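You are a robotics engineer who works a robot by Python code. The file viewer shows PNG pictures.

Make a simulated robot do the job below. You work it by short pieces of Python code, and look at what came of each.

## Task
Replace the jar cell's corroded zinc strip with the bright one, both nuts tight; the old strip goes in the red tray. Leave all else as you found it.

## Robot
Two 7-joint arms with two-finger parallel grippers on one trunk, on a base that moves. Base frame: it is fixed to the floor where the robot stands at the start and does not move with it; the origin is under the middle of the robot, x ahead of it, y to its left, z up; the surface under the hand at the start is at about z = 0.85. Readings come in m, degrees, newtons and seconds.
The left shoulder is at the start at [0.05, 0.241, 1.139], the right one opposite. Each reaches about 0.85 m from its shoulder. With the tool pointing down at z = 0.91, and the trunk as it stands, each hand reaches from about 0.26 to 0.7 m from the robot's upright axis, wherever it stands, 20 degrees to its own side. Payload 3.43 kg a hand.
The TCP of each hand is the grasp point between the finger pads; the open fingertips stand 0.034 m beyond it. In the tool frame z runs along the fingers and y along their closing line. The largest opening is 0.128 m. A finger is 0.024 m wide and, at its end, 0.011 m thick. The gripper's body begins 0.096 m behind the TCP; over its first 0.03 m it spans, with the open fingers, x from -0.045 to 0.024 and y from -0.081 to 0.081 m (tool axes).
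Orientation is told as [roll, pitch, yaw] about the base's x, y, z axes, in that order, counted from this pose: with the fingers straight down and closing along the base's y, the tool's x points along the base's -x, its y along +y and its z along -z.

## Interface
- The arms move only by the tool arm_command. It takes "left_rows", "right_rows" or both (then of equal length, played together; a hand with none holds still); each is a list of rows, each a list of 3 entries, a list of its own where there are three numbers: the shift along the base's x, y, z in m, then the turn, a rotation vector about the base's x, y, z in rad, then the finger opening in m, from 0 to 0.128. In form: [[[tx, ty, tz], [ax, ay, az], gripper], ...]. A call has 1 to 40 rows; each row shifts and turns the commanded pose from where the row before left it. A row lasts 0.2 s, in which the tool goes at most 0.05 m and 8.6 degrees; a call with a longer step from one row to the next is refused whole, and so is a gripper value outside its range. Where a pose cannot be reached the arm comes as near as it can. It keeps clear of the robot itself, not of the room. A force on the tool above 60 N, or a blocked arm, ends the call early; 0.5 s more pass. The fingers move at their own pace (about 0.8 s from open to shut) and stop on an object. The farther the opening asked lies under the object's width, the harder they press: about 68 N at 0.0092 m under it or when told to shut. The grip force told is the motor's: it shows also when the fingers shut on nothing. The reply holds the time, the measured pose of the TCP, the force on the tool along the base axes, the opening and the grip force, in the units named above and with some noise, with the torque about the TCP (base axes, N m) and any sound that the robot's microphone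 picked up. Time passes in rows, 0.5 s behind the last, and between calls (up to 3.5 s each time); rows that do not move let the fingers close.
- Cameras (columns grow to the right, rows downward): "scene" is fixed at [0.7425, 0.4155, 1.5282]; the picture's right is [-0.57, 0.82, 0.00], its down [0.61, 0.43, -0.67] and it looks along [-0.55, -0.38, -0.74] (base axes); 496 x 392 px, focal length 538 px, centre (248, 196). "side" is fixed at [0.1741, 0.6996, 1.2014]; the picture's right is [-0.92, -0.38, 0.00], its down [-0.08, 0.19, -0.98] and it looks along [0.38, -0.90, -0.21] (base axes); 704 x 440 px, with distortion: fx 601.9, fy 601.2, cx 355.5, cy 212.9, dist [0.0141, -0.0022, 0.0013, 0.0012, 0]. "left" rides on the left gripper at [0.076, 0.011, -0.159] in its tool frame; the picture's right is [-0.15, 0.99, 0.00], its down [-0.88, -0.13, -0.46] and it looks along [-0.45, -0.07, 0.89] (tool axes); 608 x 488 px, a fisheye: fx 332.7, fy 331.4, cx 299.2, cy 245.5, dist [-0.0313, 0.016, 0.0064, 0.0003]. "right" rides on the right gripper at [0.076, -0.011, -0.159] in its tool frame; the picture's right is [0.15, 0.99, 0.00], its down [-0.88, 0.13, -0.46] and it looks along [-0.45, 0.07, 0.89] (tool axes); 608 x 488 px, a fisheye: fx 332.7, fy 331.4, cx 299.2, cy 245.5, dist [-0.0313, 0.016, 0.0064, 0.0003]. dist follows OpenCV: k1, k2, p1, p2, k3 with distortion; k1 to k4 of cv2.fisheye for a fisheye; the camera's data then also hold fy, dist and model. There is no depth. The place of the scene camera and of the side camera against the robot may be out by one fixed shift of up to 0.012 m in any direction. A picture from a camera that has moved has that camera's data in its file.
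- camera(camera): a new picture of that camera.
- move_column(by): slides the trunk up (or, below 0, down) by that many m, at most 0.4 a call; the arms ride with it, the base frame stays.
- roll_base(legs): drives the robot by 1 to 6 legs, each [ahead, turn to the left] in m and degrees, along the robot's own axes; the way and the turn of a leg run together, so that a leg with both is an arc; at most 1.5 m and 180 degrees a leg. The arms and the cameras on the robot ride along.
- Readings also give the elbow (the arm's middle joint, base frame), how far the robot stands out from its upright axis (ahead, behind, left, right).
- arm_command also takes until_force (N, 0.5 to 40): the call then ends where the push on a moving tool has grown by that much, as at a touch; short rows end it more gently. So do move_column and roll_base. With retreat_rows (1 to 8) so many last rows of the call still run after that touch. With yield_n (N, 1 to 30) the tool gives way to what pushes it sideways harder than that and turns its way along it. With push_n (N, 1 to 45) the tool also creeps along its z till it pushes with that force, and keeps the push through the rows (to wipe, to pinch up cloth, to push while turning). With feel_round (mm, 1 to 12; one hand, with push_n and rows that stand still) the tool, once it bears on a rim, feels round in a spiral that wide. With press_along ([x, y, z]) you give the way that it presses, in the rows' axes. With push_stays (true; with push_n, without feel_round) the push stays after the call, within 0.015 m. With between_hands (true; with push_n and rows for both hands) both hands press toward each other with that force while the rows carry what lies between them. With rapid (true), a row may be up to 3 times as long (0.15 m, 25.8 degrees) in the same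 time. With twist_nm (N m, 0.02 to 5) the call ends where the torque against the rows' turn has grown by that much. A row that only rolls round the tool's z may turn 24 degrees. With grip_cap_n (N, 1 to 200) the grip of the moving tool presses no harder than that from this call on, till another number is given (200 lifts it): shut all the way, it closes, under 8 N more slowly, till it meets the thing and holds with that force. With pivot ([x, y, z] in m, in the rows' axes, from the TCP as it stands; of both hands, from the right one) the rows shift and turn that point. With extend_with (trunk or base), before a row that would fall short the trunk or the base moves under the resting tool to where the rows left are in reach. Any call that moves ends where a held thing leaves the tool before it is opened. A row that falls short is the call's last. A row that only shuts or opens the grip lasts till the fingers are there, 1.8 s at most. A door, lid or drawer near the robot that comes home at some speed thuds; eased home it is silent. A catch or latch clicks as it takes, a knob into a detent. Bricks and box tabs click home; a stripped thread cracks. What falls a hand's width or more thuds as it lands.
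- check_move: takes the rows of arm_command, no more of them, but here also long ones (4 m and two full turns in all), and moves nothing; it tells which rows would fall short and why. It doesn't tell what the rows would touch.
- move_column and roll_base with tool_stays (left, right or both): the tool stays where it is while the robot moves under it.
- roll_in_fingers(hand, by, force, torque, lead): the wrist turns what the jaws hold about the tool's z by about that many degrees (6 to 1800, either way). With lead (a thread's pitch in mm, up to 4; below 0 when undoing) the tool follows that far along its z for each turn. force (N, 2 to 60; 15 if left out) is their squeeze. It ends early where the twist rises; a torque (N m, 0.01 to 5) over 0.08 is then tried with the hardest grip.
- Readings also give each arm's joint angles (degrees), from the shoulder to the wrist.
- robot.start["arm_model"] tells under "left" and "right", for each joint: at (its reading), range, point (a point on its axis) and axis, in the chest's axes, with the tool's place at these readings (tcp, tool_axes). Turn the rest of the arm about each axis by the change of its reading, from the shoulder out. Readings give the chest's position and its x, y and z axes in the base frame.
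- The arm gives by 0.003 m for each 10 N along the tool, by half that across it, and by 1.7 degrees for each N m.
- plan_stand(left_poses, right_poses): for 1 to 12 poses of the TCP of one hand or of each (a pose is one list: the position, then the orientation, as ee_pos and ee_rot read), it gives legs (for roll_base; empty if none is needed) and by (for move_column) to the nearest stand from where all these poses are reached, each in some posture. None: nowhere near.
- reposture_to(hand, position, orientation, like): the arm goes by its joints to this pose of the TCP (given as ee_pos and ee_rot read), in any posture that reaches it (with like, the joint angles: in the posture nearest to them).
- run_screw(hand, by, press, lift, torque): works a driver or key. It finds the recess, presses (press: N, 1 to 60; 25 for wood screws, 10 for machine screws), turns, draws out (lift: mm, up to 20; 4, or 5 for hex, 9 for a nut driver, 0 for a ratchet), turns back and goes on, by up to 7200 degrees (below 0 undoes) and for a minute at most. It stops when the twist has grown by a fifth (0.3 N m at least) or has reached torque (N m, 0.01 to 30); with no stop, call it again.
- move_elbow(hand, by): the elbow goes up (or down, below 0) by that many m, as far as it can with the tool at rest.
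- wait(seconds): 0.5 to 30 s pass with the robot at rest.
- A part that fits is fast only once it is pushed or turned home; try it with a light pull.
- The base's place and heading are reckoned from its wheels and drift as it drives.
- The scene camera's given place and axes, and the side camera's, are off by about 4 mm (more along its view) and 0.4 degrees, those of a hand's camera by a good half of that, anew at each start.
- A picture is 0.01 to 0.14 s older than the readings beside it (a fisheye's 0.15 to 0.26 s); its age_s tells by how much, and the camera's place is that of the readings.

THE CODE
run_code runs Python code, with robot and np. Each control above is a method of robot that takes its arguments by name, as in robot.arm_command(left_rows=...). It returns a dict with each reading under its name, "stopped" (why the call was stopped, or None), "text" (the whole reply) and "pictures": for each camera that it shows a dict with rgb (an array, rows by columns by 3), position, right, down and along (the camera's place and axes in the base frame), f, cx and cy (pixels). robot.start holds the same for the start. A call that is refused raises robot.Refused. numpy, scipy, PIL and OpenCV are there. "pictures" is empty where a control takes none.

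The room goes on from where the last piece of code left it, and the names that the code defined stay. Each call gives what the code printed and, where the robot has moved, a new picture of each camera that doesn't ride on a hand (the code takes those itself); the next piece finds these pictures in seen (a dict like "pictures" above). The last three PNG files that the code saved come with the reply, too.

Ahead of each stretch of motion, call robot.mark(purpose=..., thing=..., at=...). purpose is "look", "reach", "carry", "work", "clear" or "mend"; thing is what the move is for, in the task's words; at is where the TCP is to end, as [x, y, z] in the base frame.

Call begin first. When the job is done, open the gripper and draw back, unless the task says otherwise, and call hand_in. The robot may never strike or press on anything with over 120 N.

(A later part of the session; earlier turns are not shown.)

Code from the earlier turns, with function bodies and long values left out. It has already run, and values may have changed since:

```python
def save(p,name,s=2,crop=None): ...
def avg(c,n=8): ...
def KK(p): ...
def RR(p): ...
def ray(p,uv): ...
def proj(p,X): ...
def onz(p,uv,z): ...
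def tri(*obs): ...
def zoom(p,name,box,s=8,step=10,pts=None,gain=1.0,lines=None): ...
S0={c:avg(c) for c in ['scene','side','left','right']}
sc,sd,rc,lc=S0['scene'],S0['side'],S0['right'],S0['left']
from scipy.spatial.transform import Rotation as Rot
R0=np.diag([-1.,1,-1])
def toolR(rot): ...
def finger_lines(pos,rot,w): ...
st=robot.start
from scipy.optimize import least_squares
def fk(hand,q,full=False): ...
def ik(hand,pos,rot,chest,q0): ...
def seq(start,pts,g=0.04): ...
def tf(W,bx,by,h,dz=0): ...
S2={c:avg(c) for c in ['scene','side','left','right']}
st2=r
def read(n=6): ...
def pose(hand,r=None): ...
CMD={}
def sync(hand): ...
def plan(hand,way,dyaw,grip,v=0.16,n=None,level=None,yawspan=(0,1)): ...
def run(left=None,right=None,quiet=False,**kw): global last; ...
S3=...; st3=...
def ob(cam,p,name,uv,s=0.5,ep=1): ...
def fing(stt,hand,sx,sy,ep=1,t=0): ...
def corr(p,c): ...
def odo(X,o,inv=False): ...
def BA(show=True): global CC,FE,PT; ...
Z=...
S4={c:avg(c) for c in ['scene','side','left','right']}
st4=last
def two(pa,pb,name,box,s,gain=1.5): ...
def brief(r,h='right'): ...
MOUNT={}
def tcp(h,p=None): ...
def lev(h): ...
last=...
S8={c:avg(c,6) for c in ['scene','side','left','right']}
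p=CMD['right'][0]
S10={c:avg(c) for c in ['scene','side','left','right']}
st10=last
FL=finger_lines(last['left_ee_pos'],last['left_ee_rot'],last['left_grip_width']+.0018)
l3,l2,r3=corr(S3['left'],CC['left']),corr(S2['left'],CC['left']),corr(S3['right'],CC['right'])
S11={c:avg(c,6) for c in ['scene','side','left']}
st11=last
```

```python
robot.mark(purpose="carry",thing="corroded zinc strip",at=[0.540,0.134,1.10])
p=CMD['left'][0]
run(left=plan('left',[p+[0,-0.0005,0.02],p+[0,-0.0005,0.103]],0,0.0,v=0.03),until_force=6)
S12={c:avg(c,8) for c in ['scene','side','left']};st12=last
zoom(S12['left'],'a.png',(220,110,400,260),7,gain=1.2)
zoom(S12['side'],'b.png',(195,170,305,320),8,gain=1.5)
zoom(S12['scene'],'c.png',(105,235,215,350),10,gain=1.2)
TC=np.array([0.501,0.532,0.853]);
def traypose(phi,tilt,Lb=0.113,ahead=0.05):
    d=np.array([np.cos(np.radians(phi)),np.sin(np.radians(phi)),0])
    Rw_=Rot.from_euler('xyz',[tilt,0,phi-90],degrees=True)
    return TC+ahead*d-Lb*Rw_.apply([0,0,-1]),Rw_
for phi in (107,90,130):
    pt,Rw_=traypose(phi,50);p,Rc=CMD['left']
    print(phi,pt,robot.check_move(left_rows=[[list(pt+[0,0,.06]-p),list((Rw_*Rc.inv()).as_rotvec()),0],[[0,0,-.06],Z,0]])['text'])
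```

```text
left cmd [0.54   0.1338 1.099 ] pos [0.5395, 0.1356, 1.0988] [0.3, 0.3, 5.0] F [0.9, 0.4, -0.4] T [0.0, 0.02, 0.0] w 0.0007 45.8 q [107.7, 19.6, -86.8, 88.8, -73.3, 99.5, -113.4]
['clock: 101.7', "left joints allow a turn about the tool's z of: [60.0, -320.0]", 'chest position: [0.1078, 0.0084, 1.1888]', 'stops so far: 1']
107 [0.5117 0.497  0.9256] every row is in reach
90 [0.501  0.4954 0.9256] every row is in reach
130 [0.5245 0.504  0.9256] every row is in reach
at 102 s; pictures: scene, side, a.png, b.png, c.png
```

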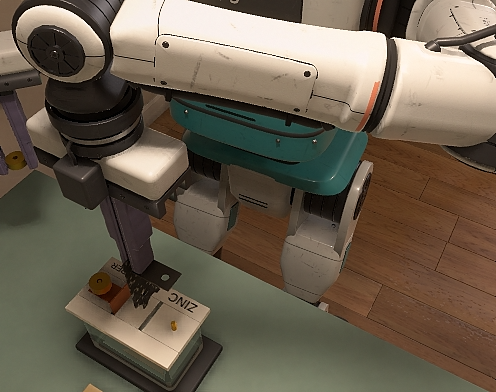

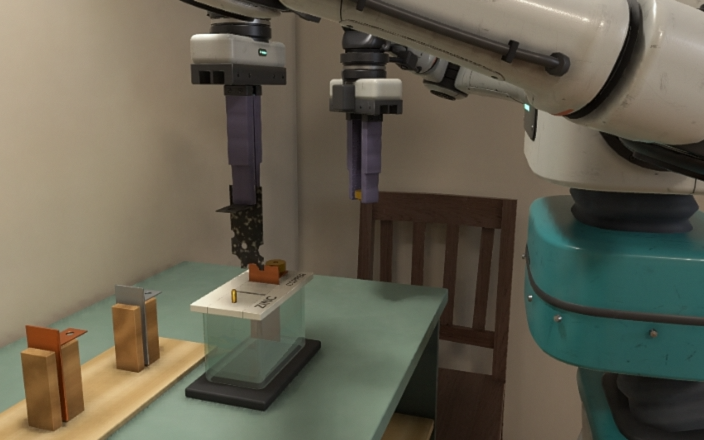

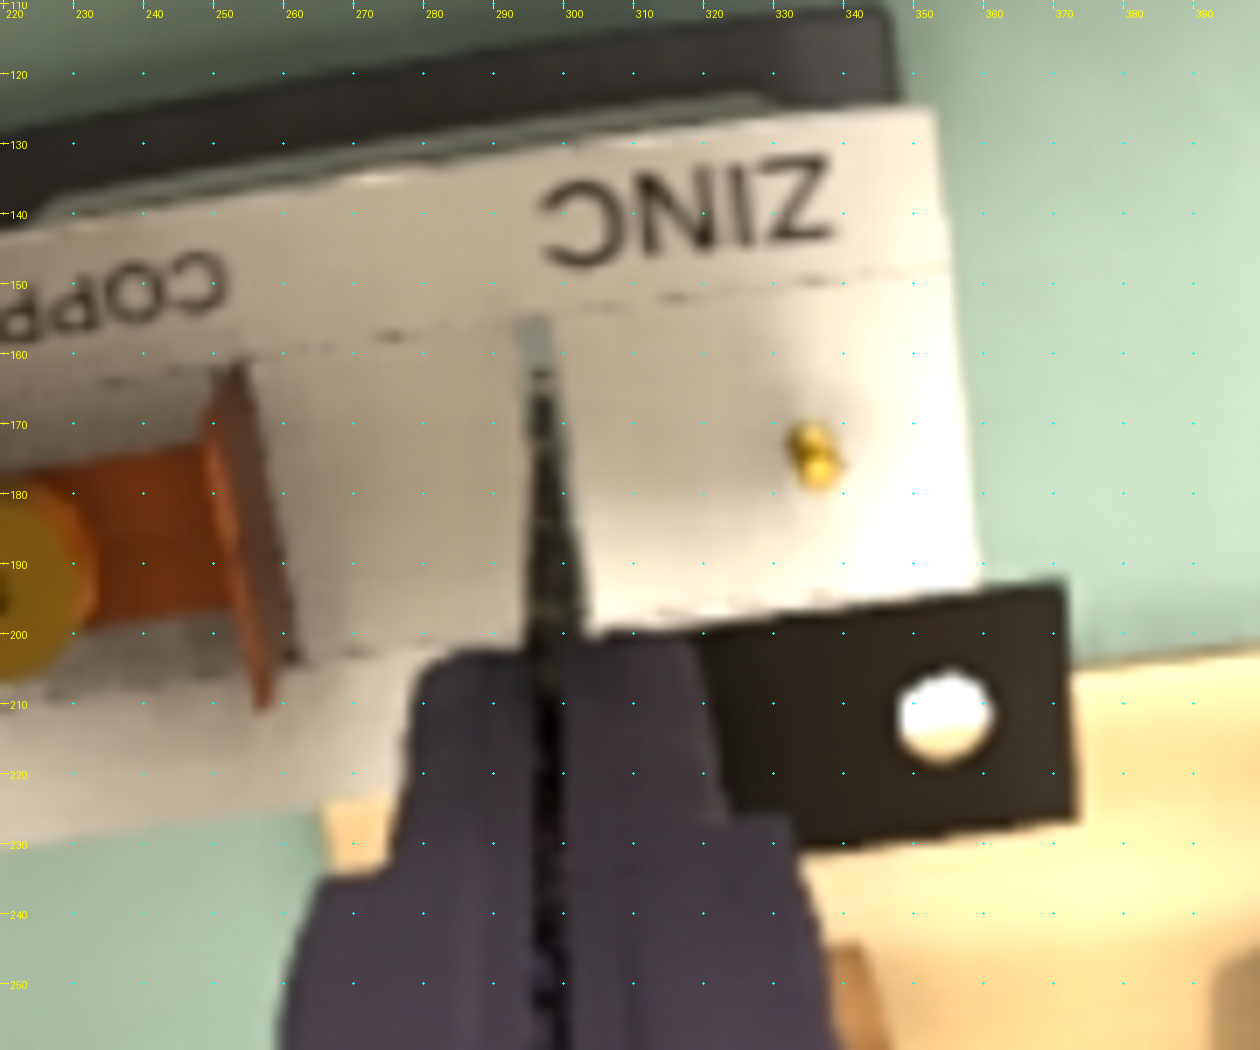

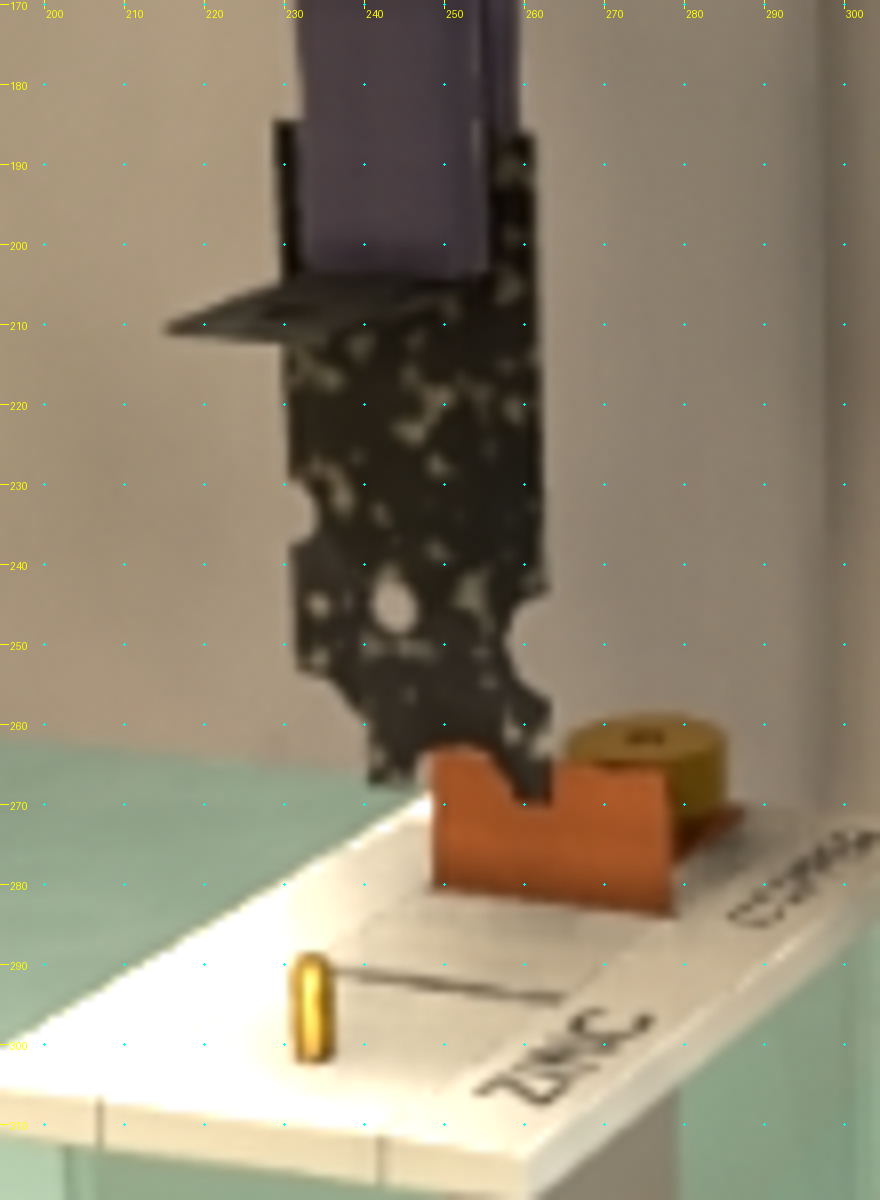

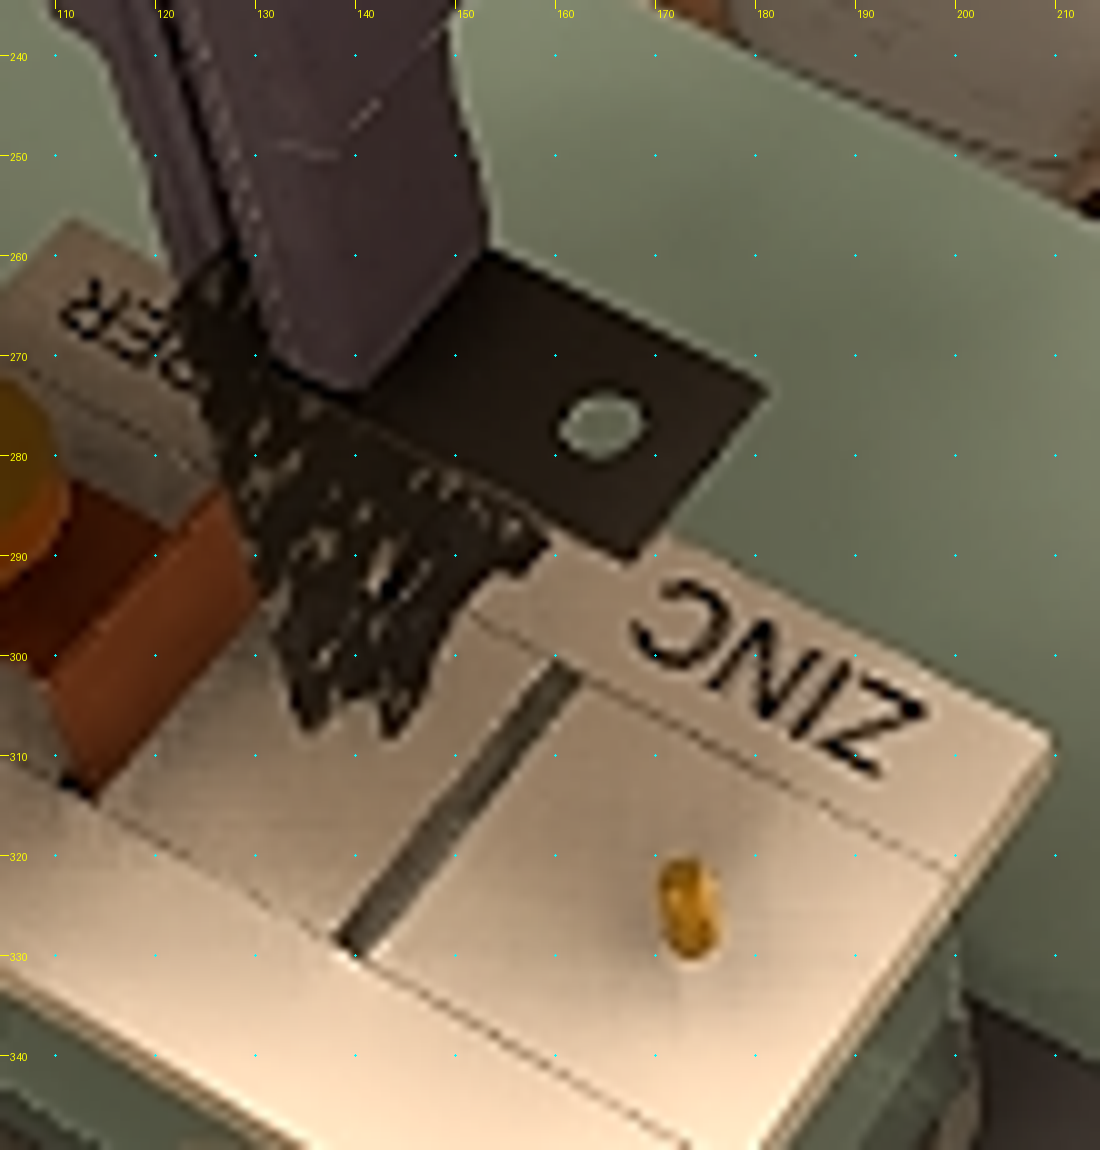

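```python
def plan2(hand,way,Rfun,grip,n):
    rows=plan(hand,way,0,grip,n=n)
    w=np.minimum(1,np.minimum(np.arange(n)+.7,n-np.arange(n)-.3)/max(1,min(3,n/3)));s=np.r_[0,np.cumsum(w)/w.sum()]
    for i in range(n): rows[i][1]=list(map(float,(Rfun(s[i+1])*Rfun(s[i]).inv()).as_rotvec()))
    return rows
def sm(s,a,b): 
    t=np.clip((s-a)/(b-a),0,1);return t*t*(3-2*t)
pt,Rt=traypose(107,52);p,Rc=CMD['left'];rv=(Rt*Rc.inv()).as_rotvec()
rows=plan2('left',[[0.53,0.28,1.095],[0.516,0.44,1.025],pt+[0,0,0.014]],lambda s:Rot.from_rotvec(rv*sm(s,0.05,1))*Rc,0.0,15)
ck=robot.check_move(left_rows=rows)['text'];print(ck)
Rb=Rot.from_euler('z',9.4,degrees=True);cb=np.array([0.1077,0.0084,1.1887])
q,e=ik('left',Rb.inv().apply(pt-cb),(Rb.inv()*Rt).as_euler('xyz',degrees=True),np.zeros(3),np.array(last['left_joint angles']))
el=Rb.apply(fk('left',q,True)[2][3])+cb;print(q,e,el)
if ck.startswith('every') and el[2]>1.02:
    robot.mark(purpose="carry",thing="corroded zinc strip to the red tray",at=list(map(float,pt)))
    run(left=rows)
    if not last['stopped']:
        run(left=[[[0,0,-0.002],Z,0.0]]*10,until_force=2.5)
S13={c:avg(c,4) for c in ['side','left','right']}
save(S13['left'],'l.png');save(S13['right'],'r.png')
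```

```text
every row is in reach
[  98.6209   35.2476 -126.0108   87.2436 -108.2373  104.1287 -120.9686] 0.00012017431344452533 [0.3484 0.4605 1.2164]
left cmd [0.5124 0.4947 0.9366] pos [0.5125, 0.4965, 0.9352] [52.2, 0.0, 17.0] F [-0.4, 0.4, -0.4] T [-0.03, -0.02, -0.01] w 0.0007 46.3 q [105.2, 32.3, -134.3, 88.1, -101.9, 100.0, -120.1]
['clock: 105.0', "left joints allow a turn about the tool's z of: [50.0, -290.0]", 'chest position: [0.1078, 0.0085, 1.1886]', 'stops so far: 1']
left cmd [0.5124 0.4947 0.9166] pos [0.5132, 0.4972, 0.9221] [52.3, 0.0, 17.0] F [0.1, -0.1, 0.0] T [0.1, 0.04, 0.01] w 0.0007 45.8 q [103.2, 31.5, -134.5, 86.9, -102.5, 98.9, -119.5]
['clock: 107.4', "left joints allow a turn about the tool's z of: [50.0, -290.0]", 'chest position: [0.1077, 0.0083, 1.1886]', 'stops so far: 1', "stopped in row 9 (left hand): the force on the tool changed by as much as was asked; the commanded pose now lies on the row's line, as far along as the tool got"]
at 107 s; pictures: scene, side, l.png, r.png
```

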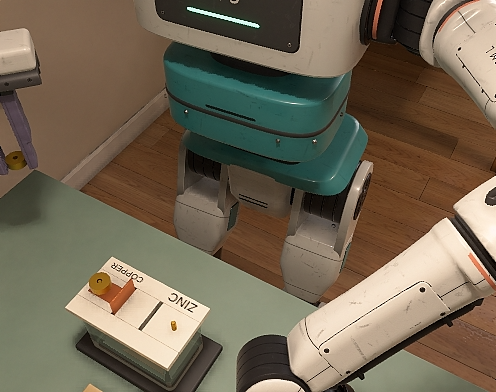

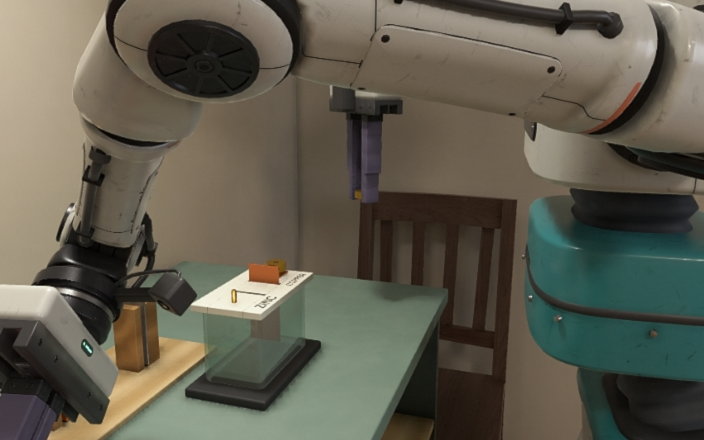

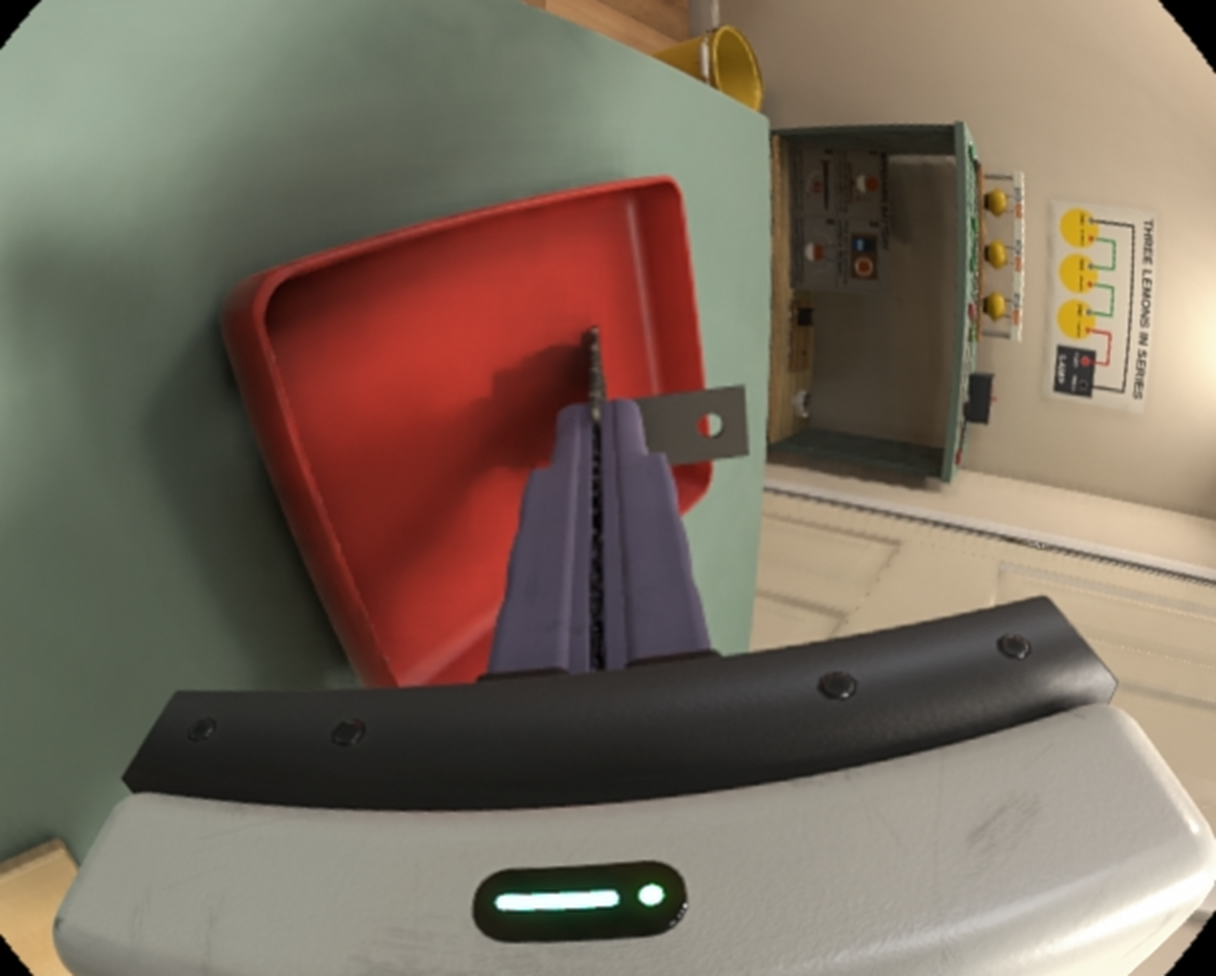

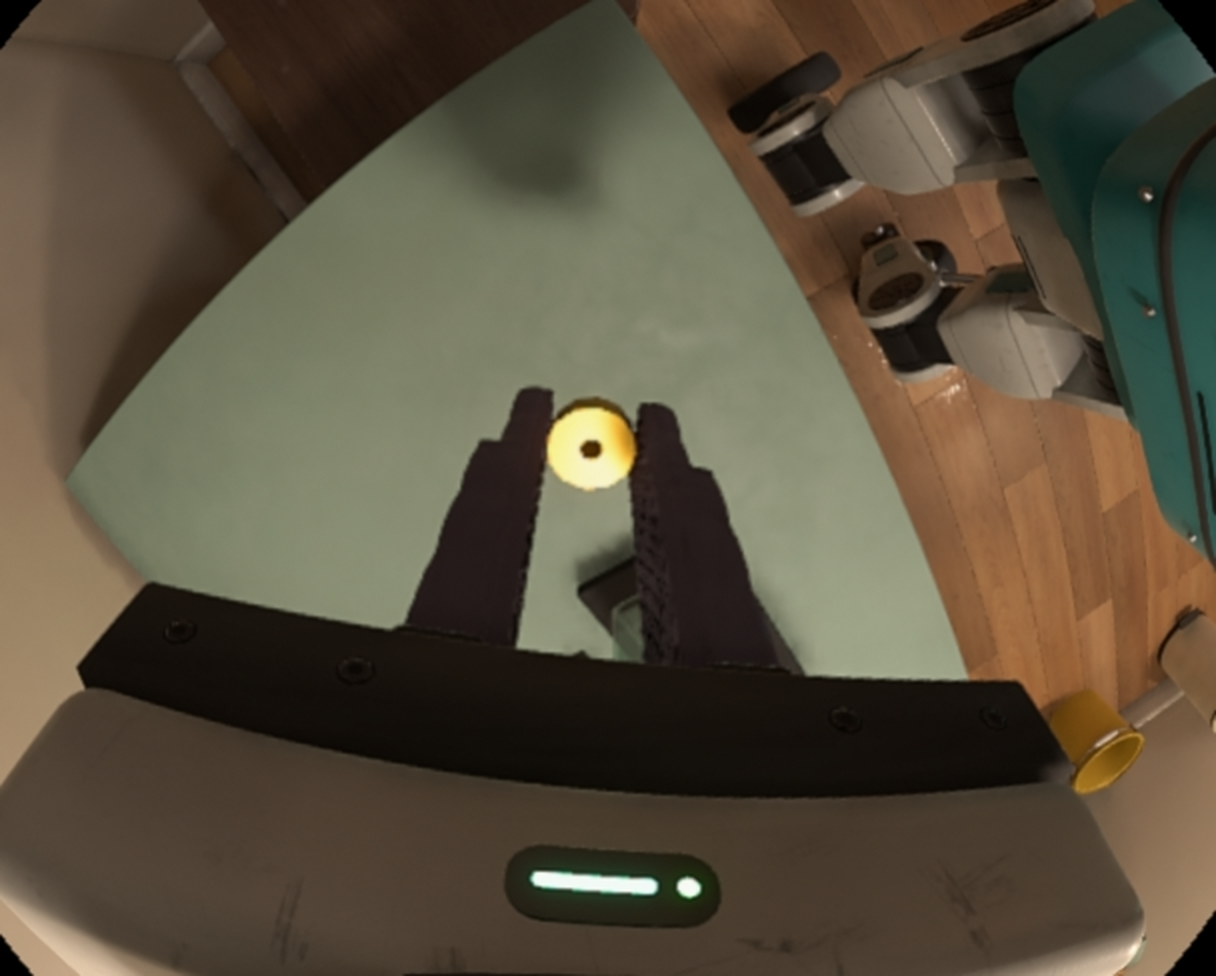

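```python
d=np.array([np.cos(np.radians(107)),np.sin(np.radians(107)),0]);p,Rc=CMD['left'];ax=Rc.apply([0,0,1.])
robot.mark(purpose="clear",thing="corroded zinc strip",at=list(map(float,p+ax*0.006-d*0.02)))
run(left=[[Z,Z,0.03]]+[[list(ax*0.003),Z,0.055]]*2+[[list(-d*0.005+[0,0,-0.0005]),Z,0.055]]*4)
S14={c:avg(c,4) for c in ['side','left']}
save(S14['left'],'l.png')
sdc=corr(sd,CC['side'])
u=PT['sc_far']-PT['sc_near'];print(np.degrees(np.arctan2(u[1],u[0])));u=PT['sc_far']-PT['sp_far'];print(np.degrees(np.arctan2(-u[0],u[1])))
```

```text
left cmd [0.5204 0.4735 0.9238] pos [0.5195, 0.4724, 0.9231] [52.4, 0.0, 16.9] F [-0.2, 0.1, 0.3] T [-0.02, 0.0, 0.02] w 0.0547 0.1 q [102.4, 28.4, -132.9, 85.7, -100.8, 100.5, -118.1]
['clock: 109.5', "left joints allow a turn about the tool's z of: [50.0, -290.0]", 'chest position: [0.1078, 0.0083, 1.1886]', 'stops so far: 1']
6.1010652032344375
4.357931585321502
at 110 s; pictures: scene, side, l.png
```

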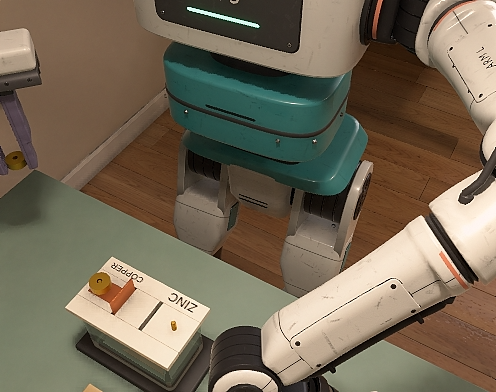

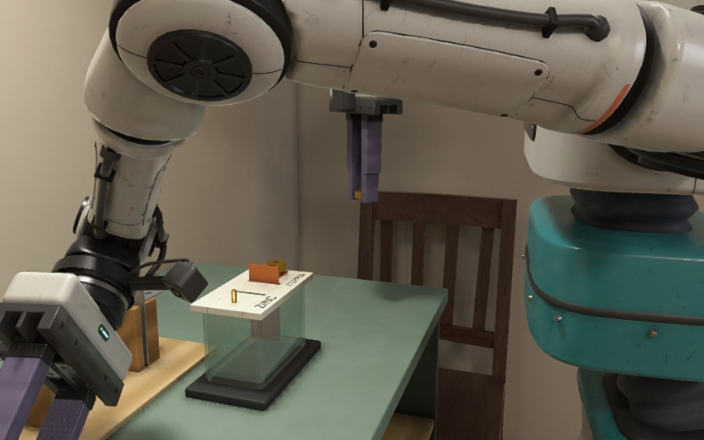

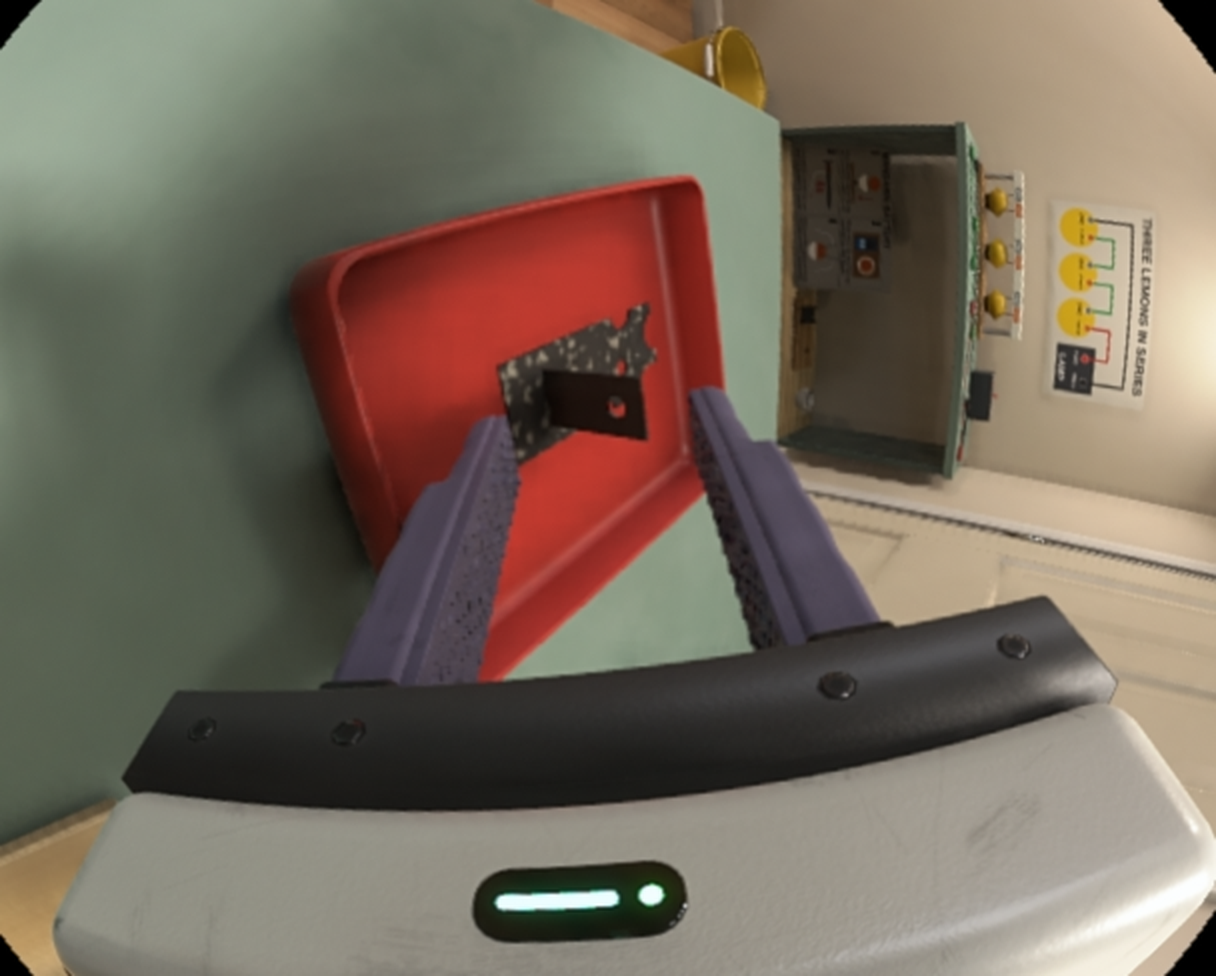

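```python
p,Rc=CMD['left'];e0=Rc.as_euler('xyz',degrees=True)
Rf=lambda s:Rot.from_euler('xyz',[e0[0]*(1-sm(s,0,0.55)),e0[1]*(1-s),e0[2]+(184.8-e0[2])*np.interp(s,[0,0.1,0.4,1],[0,0.05,0.33,1])],degrees=True)
tg=[0.680,0.1762,1.008]
rows=plan2('left',[[0.528,0.45,0.99],[0.59,0.33,1.05],[0.668,0.195,1.04],tg],Rf,lambda s:0.055 if s<0.2 else 0.018,26)+[[Z,Z,0.018]]*2
print(max(np.degrees(np.linalg.norm(q[1])) for q in rows))
ck=robot.check_move(left_rows=rows+[[[0,0,-.035],Z,.018],[[0,0,.11],Z,0]])['text'];print(ck)
if ck.startswith('every'):
    robot.mark(purpose="reach",thing="bright zinc strip",at=tg)
    run(left=rows)
    S15={c:avg(c) for c in ['scene','side','left']};st15=last
    FL=finger_lines(last['left_ee_pos'],last['left_ee_rot'],last['left_grip_width']+.0018)
    zoom(S15['left'],'a.png',(230,140,390,270),8,gain=1.0)
    zoom(corr(S15['side'],CC['side']),'b.png',(95,245,175,320),13,gain=1.6,lines=FL)
    save(S15['left'],'l.png')
```

```text
9.03661294333434
every row is in reach
Traceback (most recent call last):
  File "code27", line 10, in <module>
    run(left=rows)
    ~~~^^^^^^^^^^^
  File "code12", line 27, in run
    r=robot.arm_command(**a,**kw); last=r
Refused: row 7 steps farther than a row can; nothing moved
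at 110 s; pictures: scene, side
```

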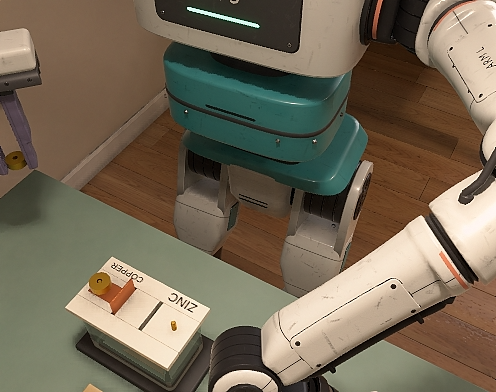

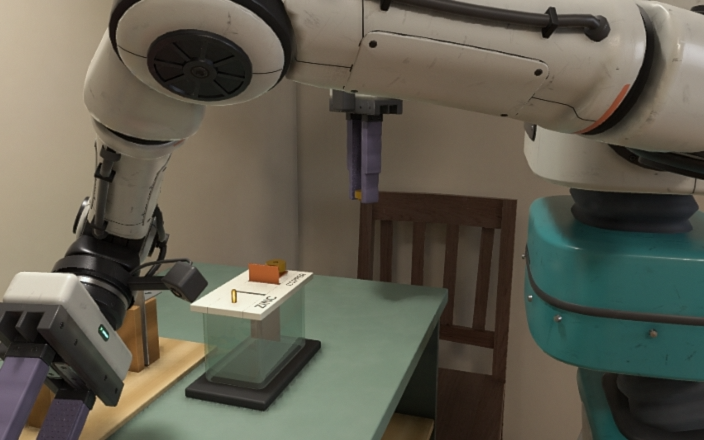

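```python
rows=plan2('left',[[0.528,0.45,0.99],[0.59,0.33,1.05],[0.668,0.195,1.04],tg],Rf,lambda s:0.055 if s<0.2 else 0.018,28)+[[Z,Z,0.018]]*2
print(max(np.degrees(np.linalg.norm(q[1])) for q in rows))
run(left=rows)
S15={c:avg(c) for c in ['scene','side','left']};st15=last
FL=finger_lines(last['left_ee_pos'],last['left_ee_rot'],last['left_grip_width']+.0018)
zoom(S15['left'],'a.png',(230,140,390,270),8,gain=1.0)
zoom(corr(S15['side'],CC['side']),'b.png',(95,245,175,320),13,gain=1.6,lines=FL)
save(S15['left'],'l.png')
```

```text
8.327997793756829
left cmd [0.68   0.1762 1.008 ] pos [0.6784, 0.1747, 1.0083] [0.0, -0.1, -175.0] F [-1.1, -0.8, -0.5] T [0.0, -0.03, -0.02] w 0.0187 0.1 q [106.7, 4.3, -116.2, 49.4, -60.9, 83.2, 35.1]
['clock: 115.6', "left joints allow a turn about the tool's z of: [210.0, -140.0]", 'chest position: [0.1069, 0.0087, 1.1898]', 'stops so far: 1']
at 116 s; pictures: scene, side, a.png, b.png, l.png
```

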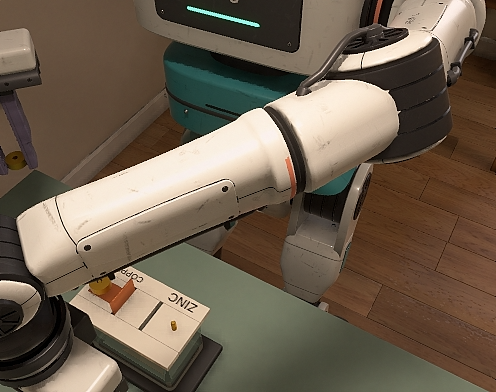

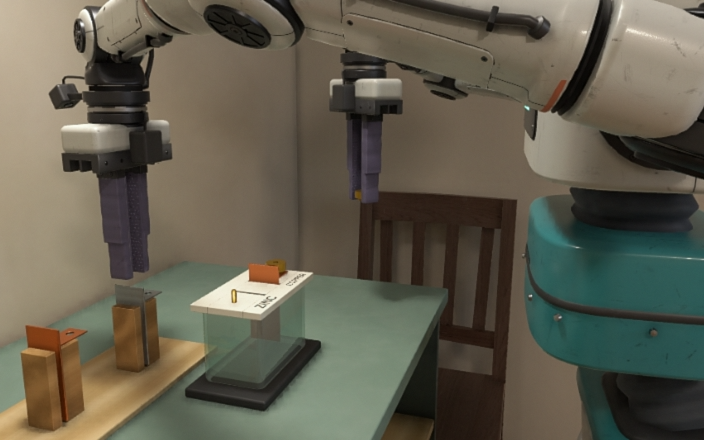

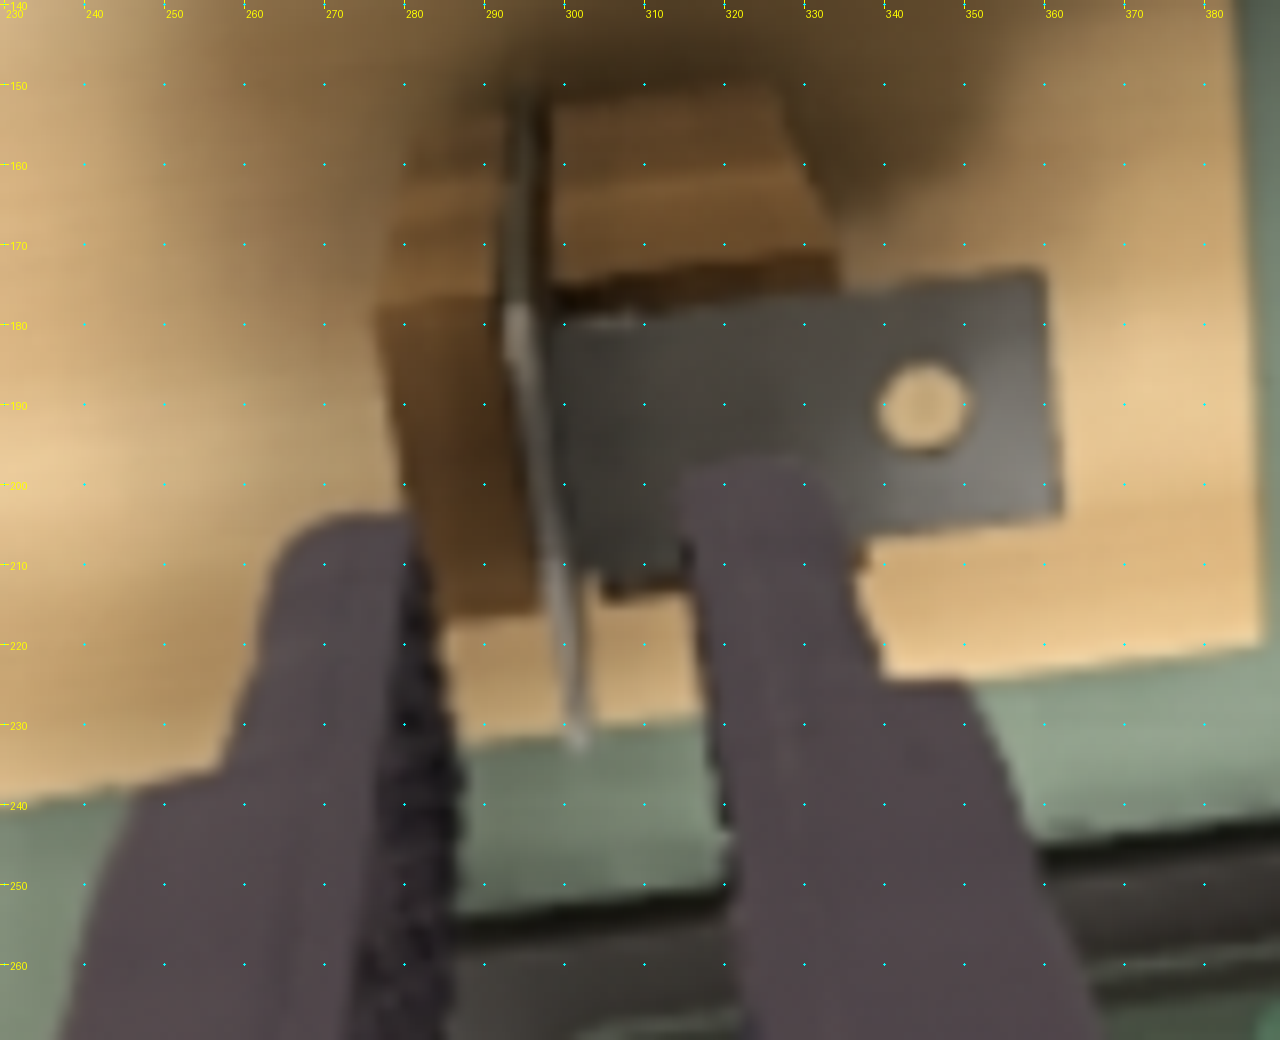

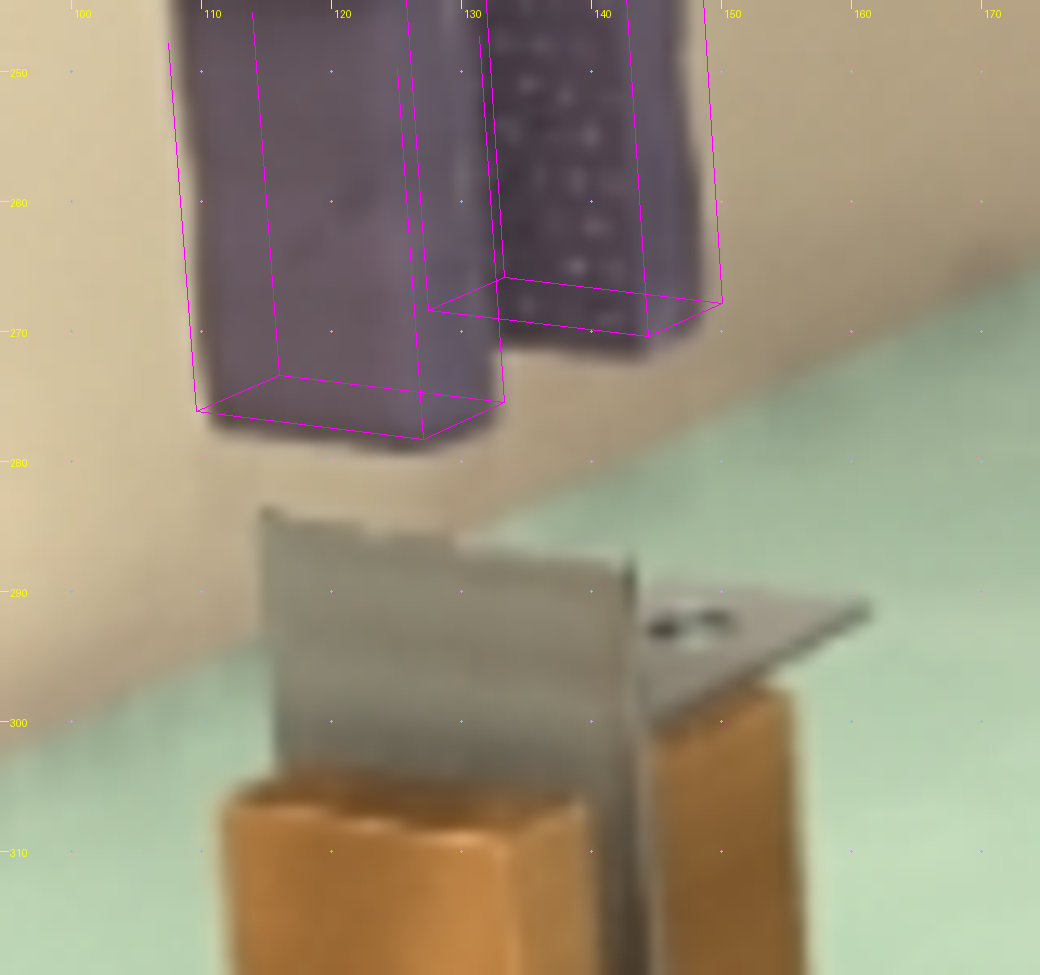

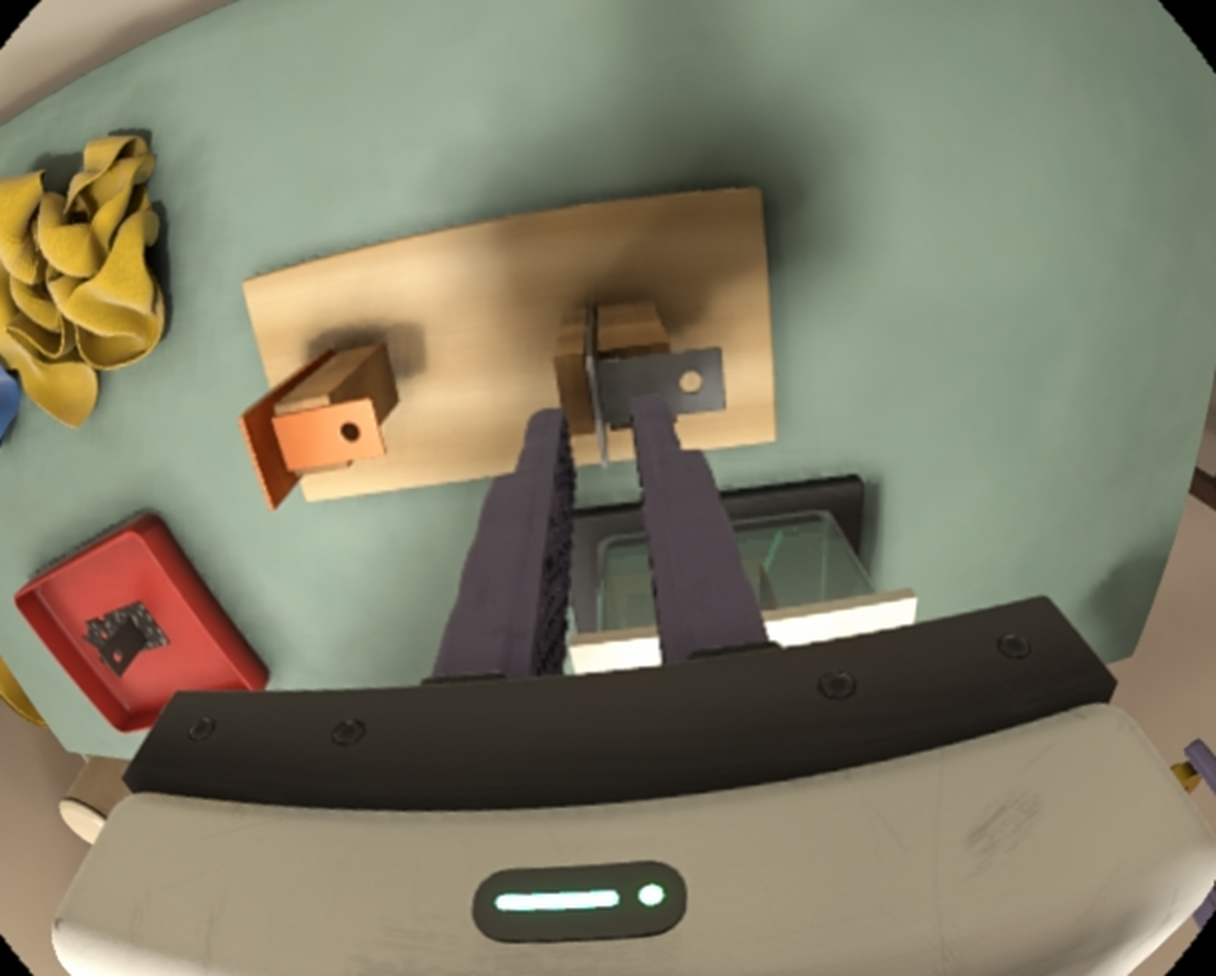

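```python
def toolcam(h,p):
    q=dict(p);t,M=MOUNT[h];q['position']=t.copy();q['right'],q['down'],q['along']=M;return q
TL0=toolcam('left',S15['left'])
def intool(s_,X,h='left'): return toolR(s_[h+'_ee_rot']).T@(np.array(X)-np.array(s_[h+'_ee_pos']))
g=0.0186/2+.0009;G=.064+.0009
cal=[([.012,-g,.034],(280.8,203.4),.5),([.012,g,.034],(314.3,199),.5),([-.012,-g,.034],(287.3,238),.7),([.012,-G,.034],(198,217.5),1),([-.012,-G,.034],(206.5,248),1),([.012,G,.034],(402.5,189),1),([-.012,G,.034],(403,223),1)]
cal+=[(intool(st10,PT['lid_near_L']),(367.3,132.8),1),(intool(st11,PT['lid_near_L']),(381,142.3),1),(intool(st12,PT['lid_near_L']),(353.2,124.7),1),(intool(st11,PT['lid_far_L']),(387.3,266),1),(intool(st10,PT['lid_far_L']),(376,242.5),1),
(intool(st10,PT['cu_slot_near']),(241.3,180.2),1),(intool(st11,PT['cu_slot_near']),(231.6,196.8),1),(intool(st12,PT['zn_slot_near']),(295.6,154.6),1),(intool(st11,PT['zn_slot_near']),(295.5,187.3),1)]
def f(c): return np.r_[np.concatenate([(proj(corr(TL0,c),X)[0]-uv)/s for X,uv,s in cal]),c[:3]/.0025,c[3:]/.005]
s=least_squares(f,np.zeros(6),x_scale=.001);TL=corr(TL0,s.x);print(s.x,s.fun.round(1))
def strip_pose(obs,z0):
    def f(x):
        R=Rot.from_rotvec(x[3:]);return np.r_[np.concatenate([(proj(TL,R.apply(X)+x[:3])[0]-uv)/.4 for X,uv in obs]),(x[2]-z0)/.001,x[3:5]/.01]
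    s=least_squares(f,np.r_[0,0,z0,0,0,0],x_scale=.001);return s.x[:3],np.degrees(s.x[3:]),s.fun.round(1)
print('old held',[onz(TL,uv,0.0375) for uv in [(354.5,211.8),(372,192),(374,227)]])
print('spare tab',[onz(TL,uv,0.0705) for uv in [(345,190.2),(360,172.7),(362.8,204.3)]])
print('spare top',[onz(TL,uv,0.0500) for uv in [(293.7,177.2),(301.8,233.3)]])
print('blocks',[onz(TL,uv,0.072) for uv in [(276.3,178.2),(284.8,217.5),(297,216),(304.5,215),(333.8,171)]])
print('foot',[onz(TL,uv,0.148) for uv in [(292.5,151.5),(298.5,151)]])
print(tcp('left'))
```

```text
[ 0.0007 -0.0026  0.0024 -0.0029  0.0014  0.0036] [ 0.8  1.   0.2  0.9  0.1  1.2 -0.4 -0.9  0.4  1.4 -0.9  0.2 -0.5  1.3
  1.1  0.1 -0.3 -1.7 -0.3  0.4 -0.6 -2.  -0.1 -1.8  0.  -0.8 -0.2 -1.7
 -0.   1.1 -0.6 -1.5  0.3 -1.1  1.  -0.6  0.3  0.7]
old held [array([-0.0008,  0.0343,  0.0375]), array([0.0111, 0.0465, 0.0375]), array([-0.0131,  0.0464,  0.0375])]
spare tab [array([0.0035, 0.0328, 0.0705]), array([0.0153, 0.0448, 0.0705]), array([-0.009 ,  0.045 ,  0.0705])]
spare top [array([ 0.0235, -0.0011,  0.05  ]), array([-0.0168, -0.0015,  0.05  ])]
blocks [array([ 0.0188, -0.0147,  0.072 ]), array([-0.0122, -0.0135,  0.072 ]), array([-0.0123, -0.0044,  0.072 ]), array([-0.0123,  0.0012,  0.072 ]), array([0.0184, 0.0264, 0.072 ])]
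foot [array([ 0.0226, -0.0042,  0.148 ]), array([0.0223, 0.0014, 0.148 ])]
(array([0.678 , 0.1731, 1.008 ]), array([   0.1257,   -0.282 , -175.0621]))
at 116 s; pictures: none, as the robot has not moved
```

```python
p=CMD['left'][0]
robot.mark(purpose="reach",thing="bright zinc strip",at=[0.6814,0.1763,0.976])
run(left=plan('left',[p+[0.0028,0.0014,-0.016],p+[0.003,0.0015,-0.032]],0,0.016,v=0.04)+[[Z,Z,0.016]],until_force=6)
S16={c:avg(c,6) for c in ['side','left']};st16=last
zoom(S16['left'],'a.png',(240,150,400,280),8,gain=1.2)
zoom(S16['side'],'b.png',(95,245,175,320),10,gain=1.6)
```

```text
left cmd [0.683  0.1777 0.976 ] pos [0.6817, 0.1759, 0.9759] [0.0, -0.1, -175.0] F [0.1, -0.3, 0.2] T [-0.02, -0.01, 0.03] w 0.0158 0.1 q [103.6, 4.2, -117.0, 49.2, -62.4, 80.3, 34.9]
['clock: 117.5', "left joints allow a turn about the tool's z of: [210.0, -140.0]", 'chest position: [0.1069, 0.0088, 1.1898]', 'stops so far: 1']
at 118 s; pictures: scene, side, a.png, b.png
```

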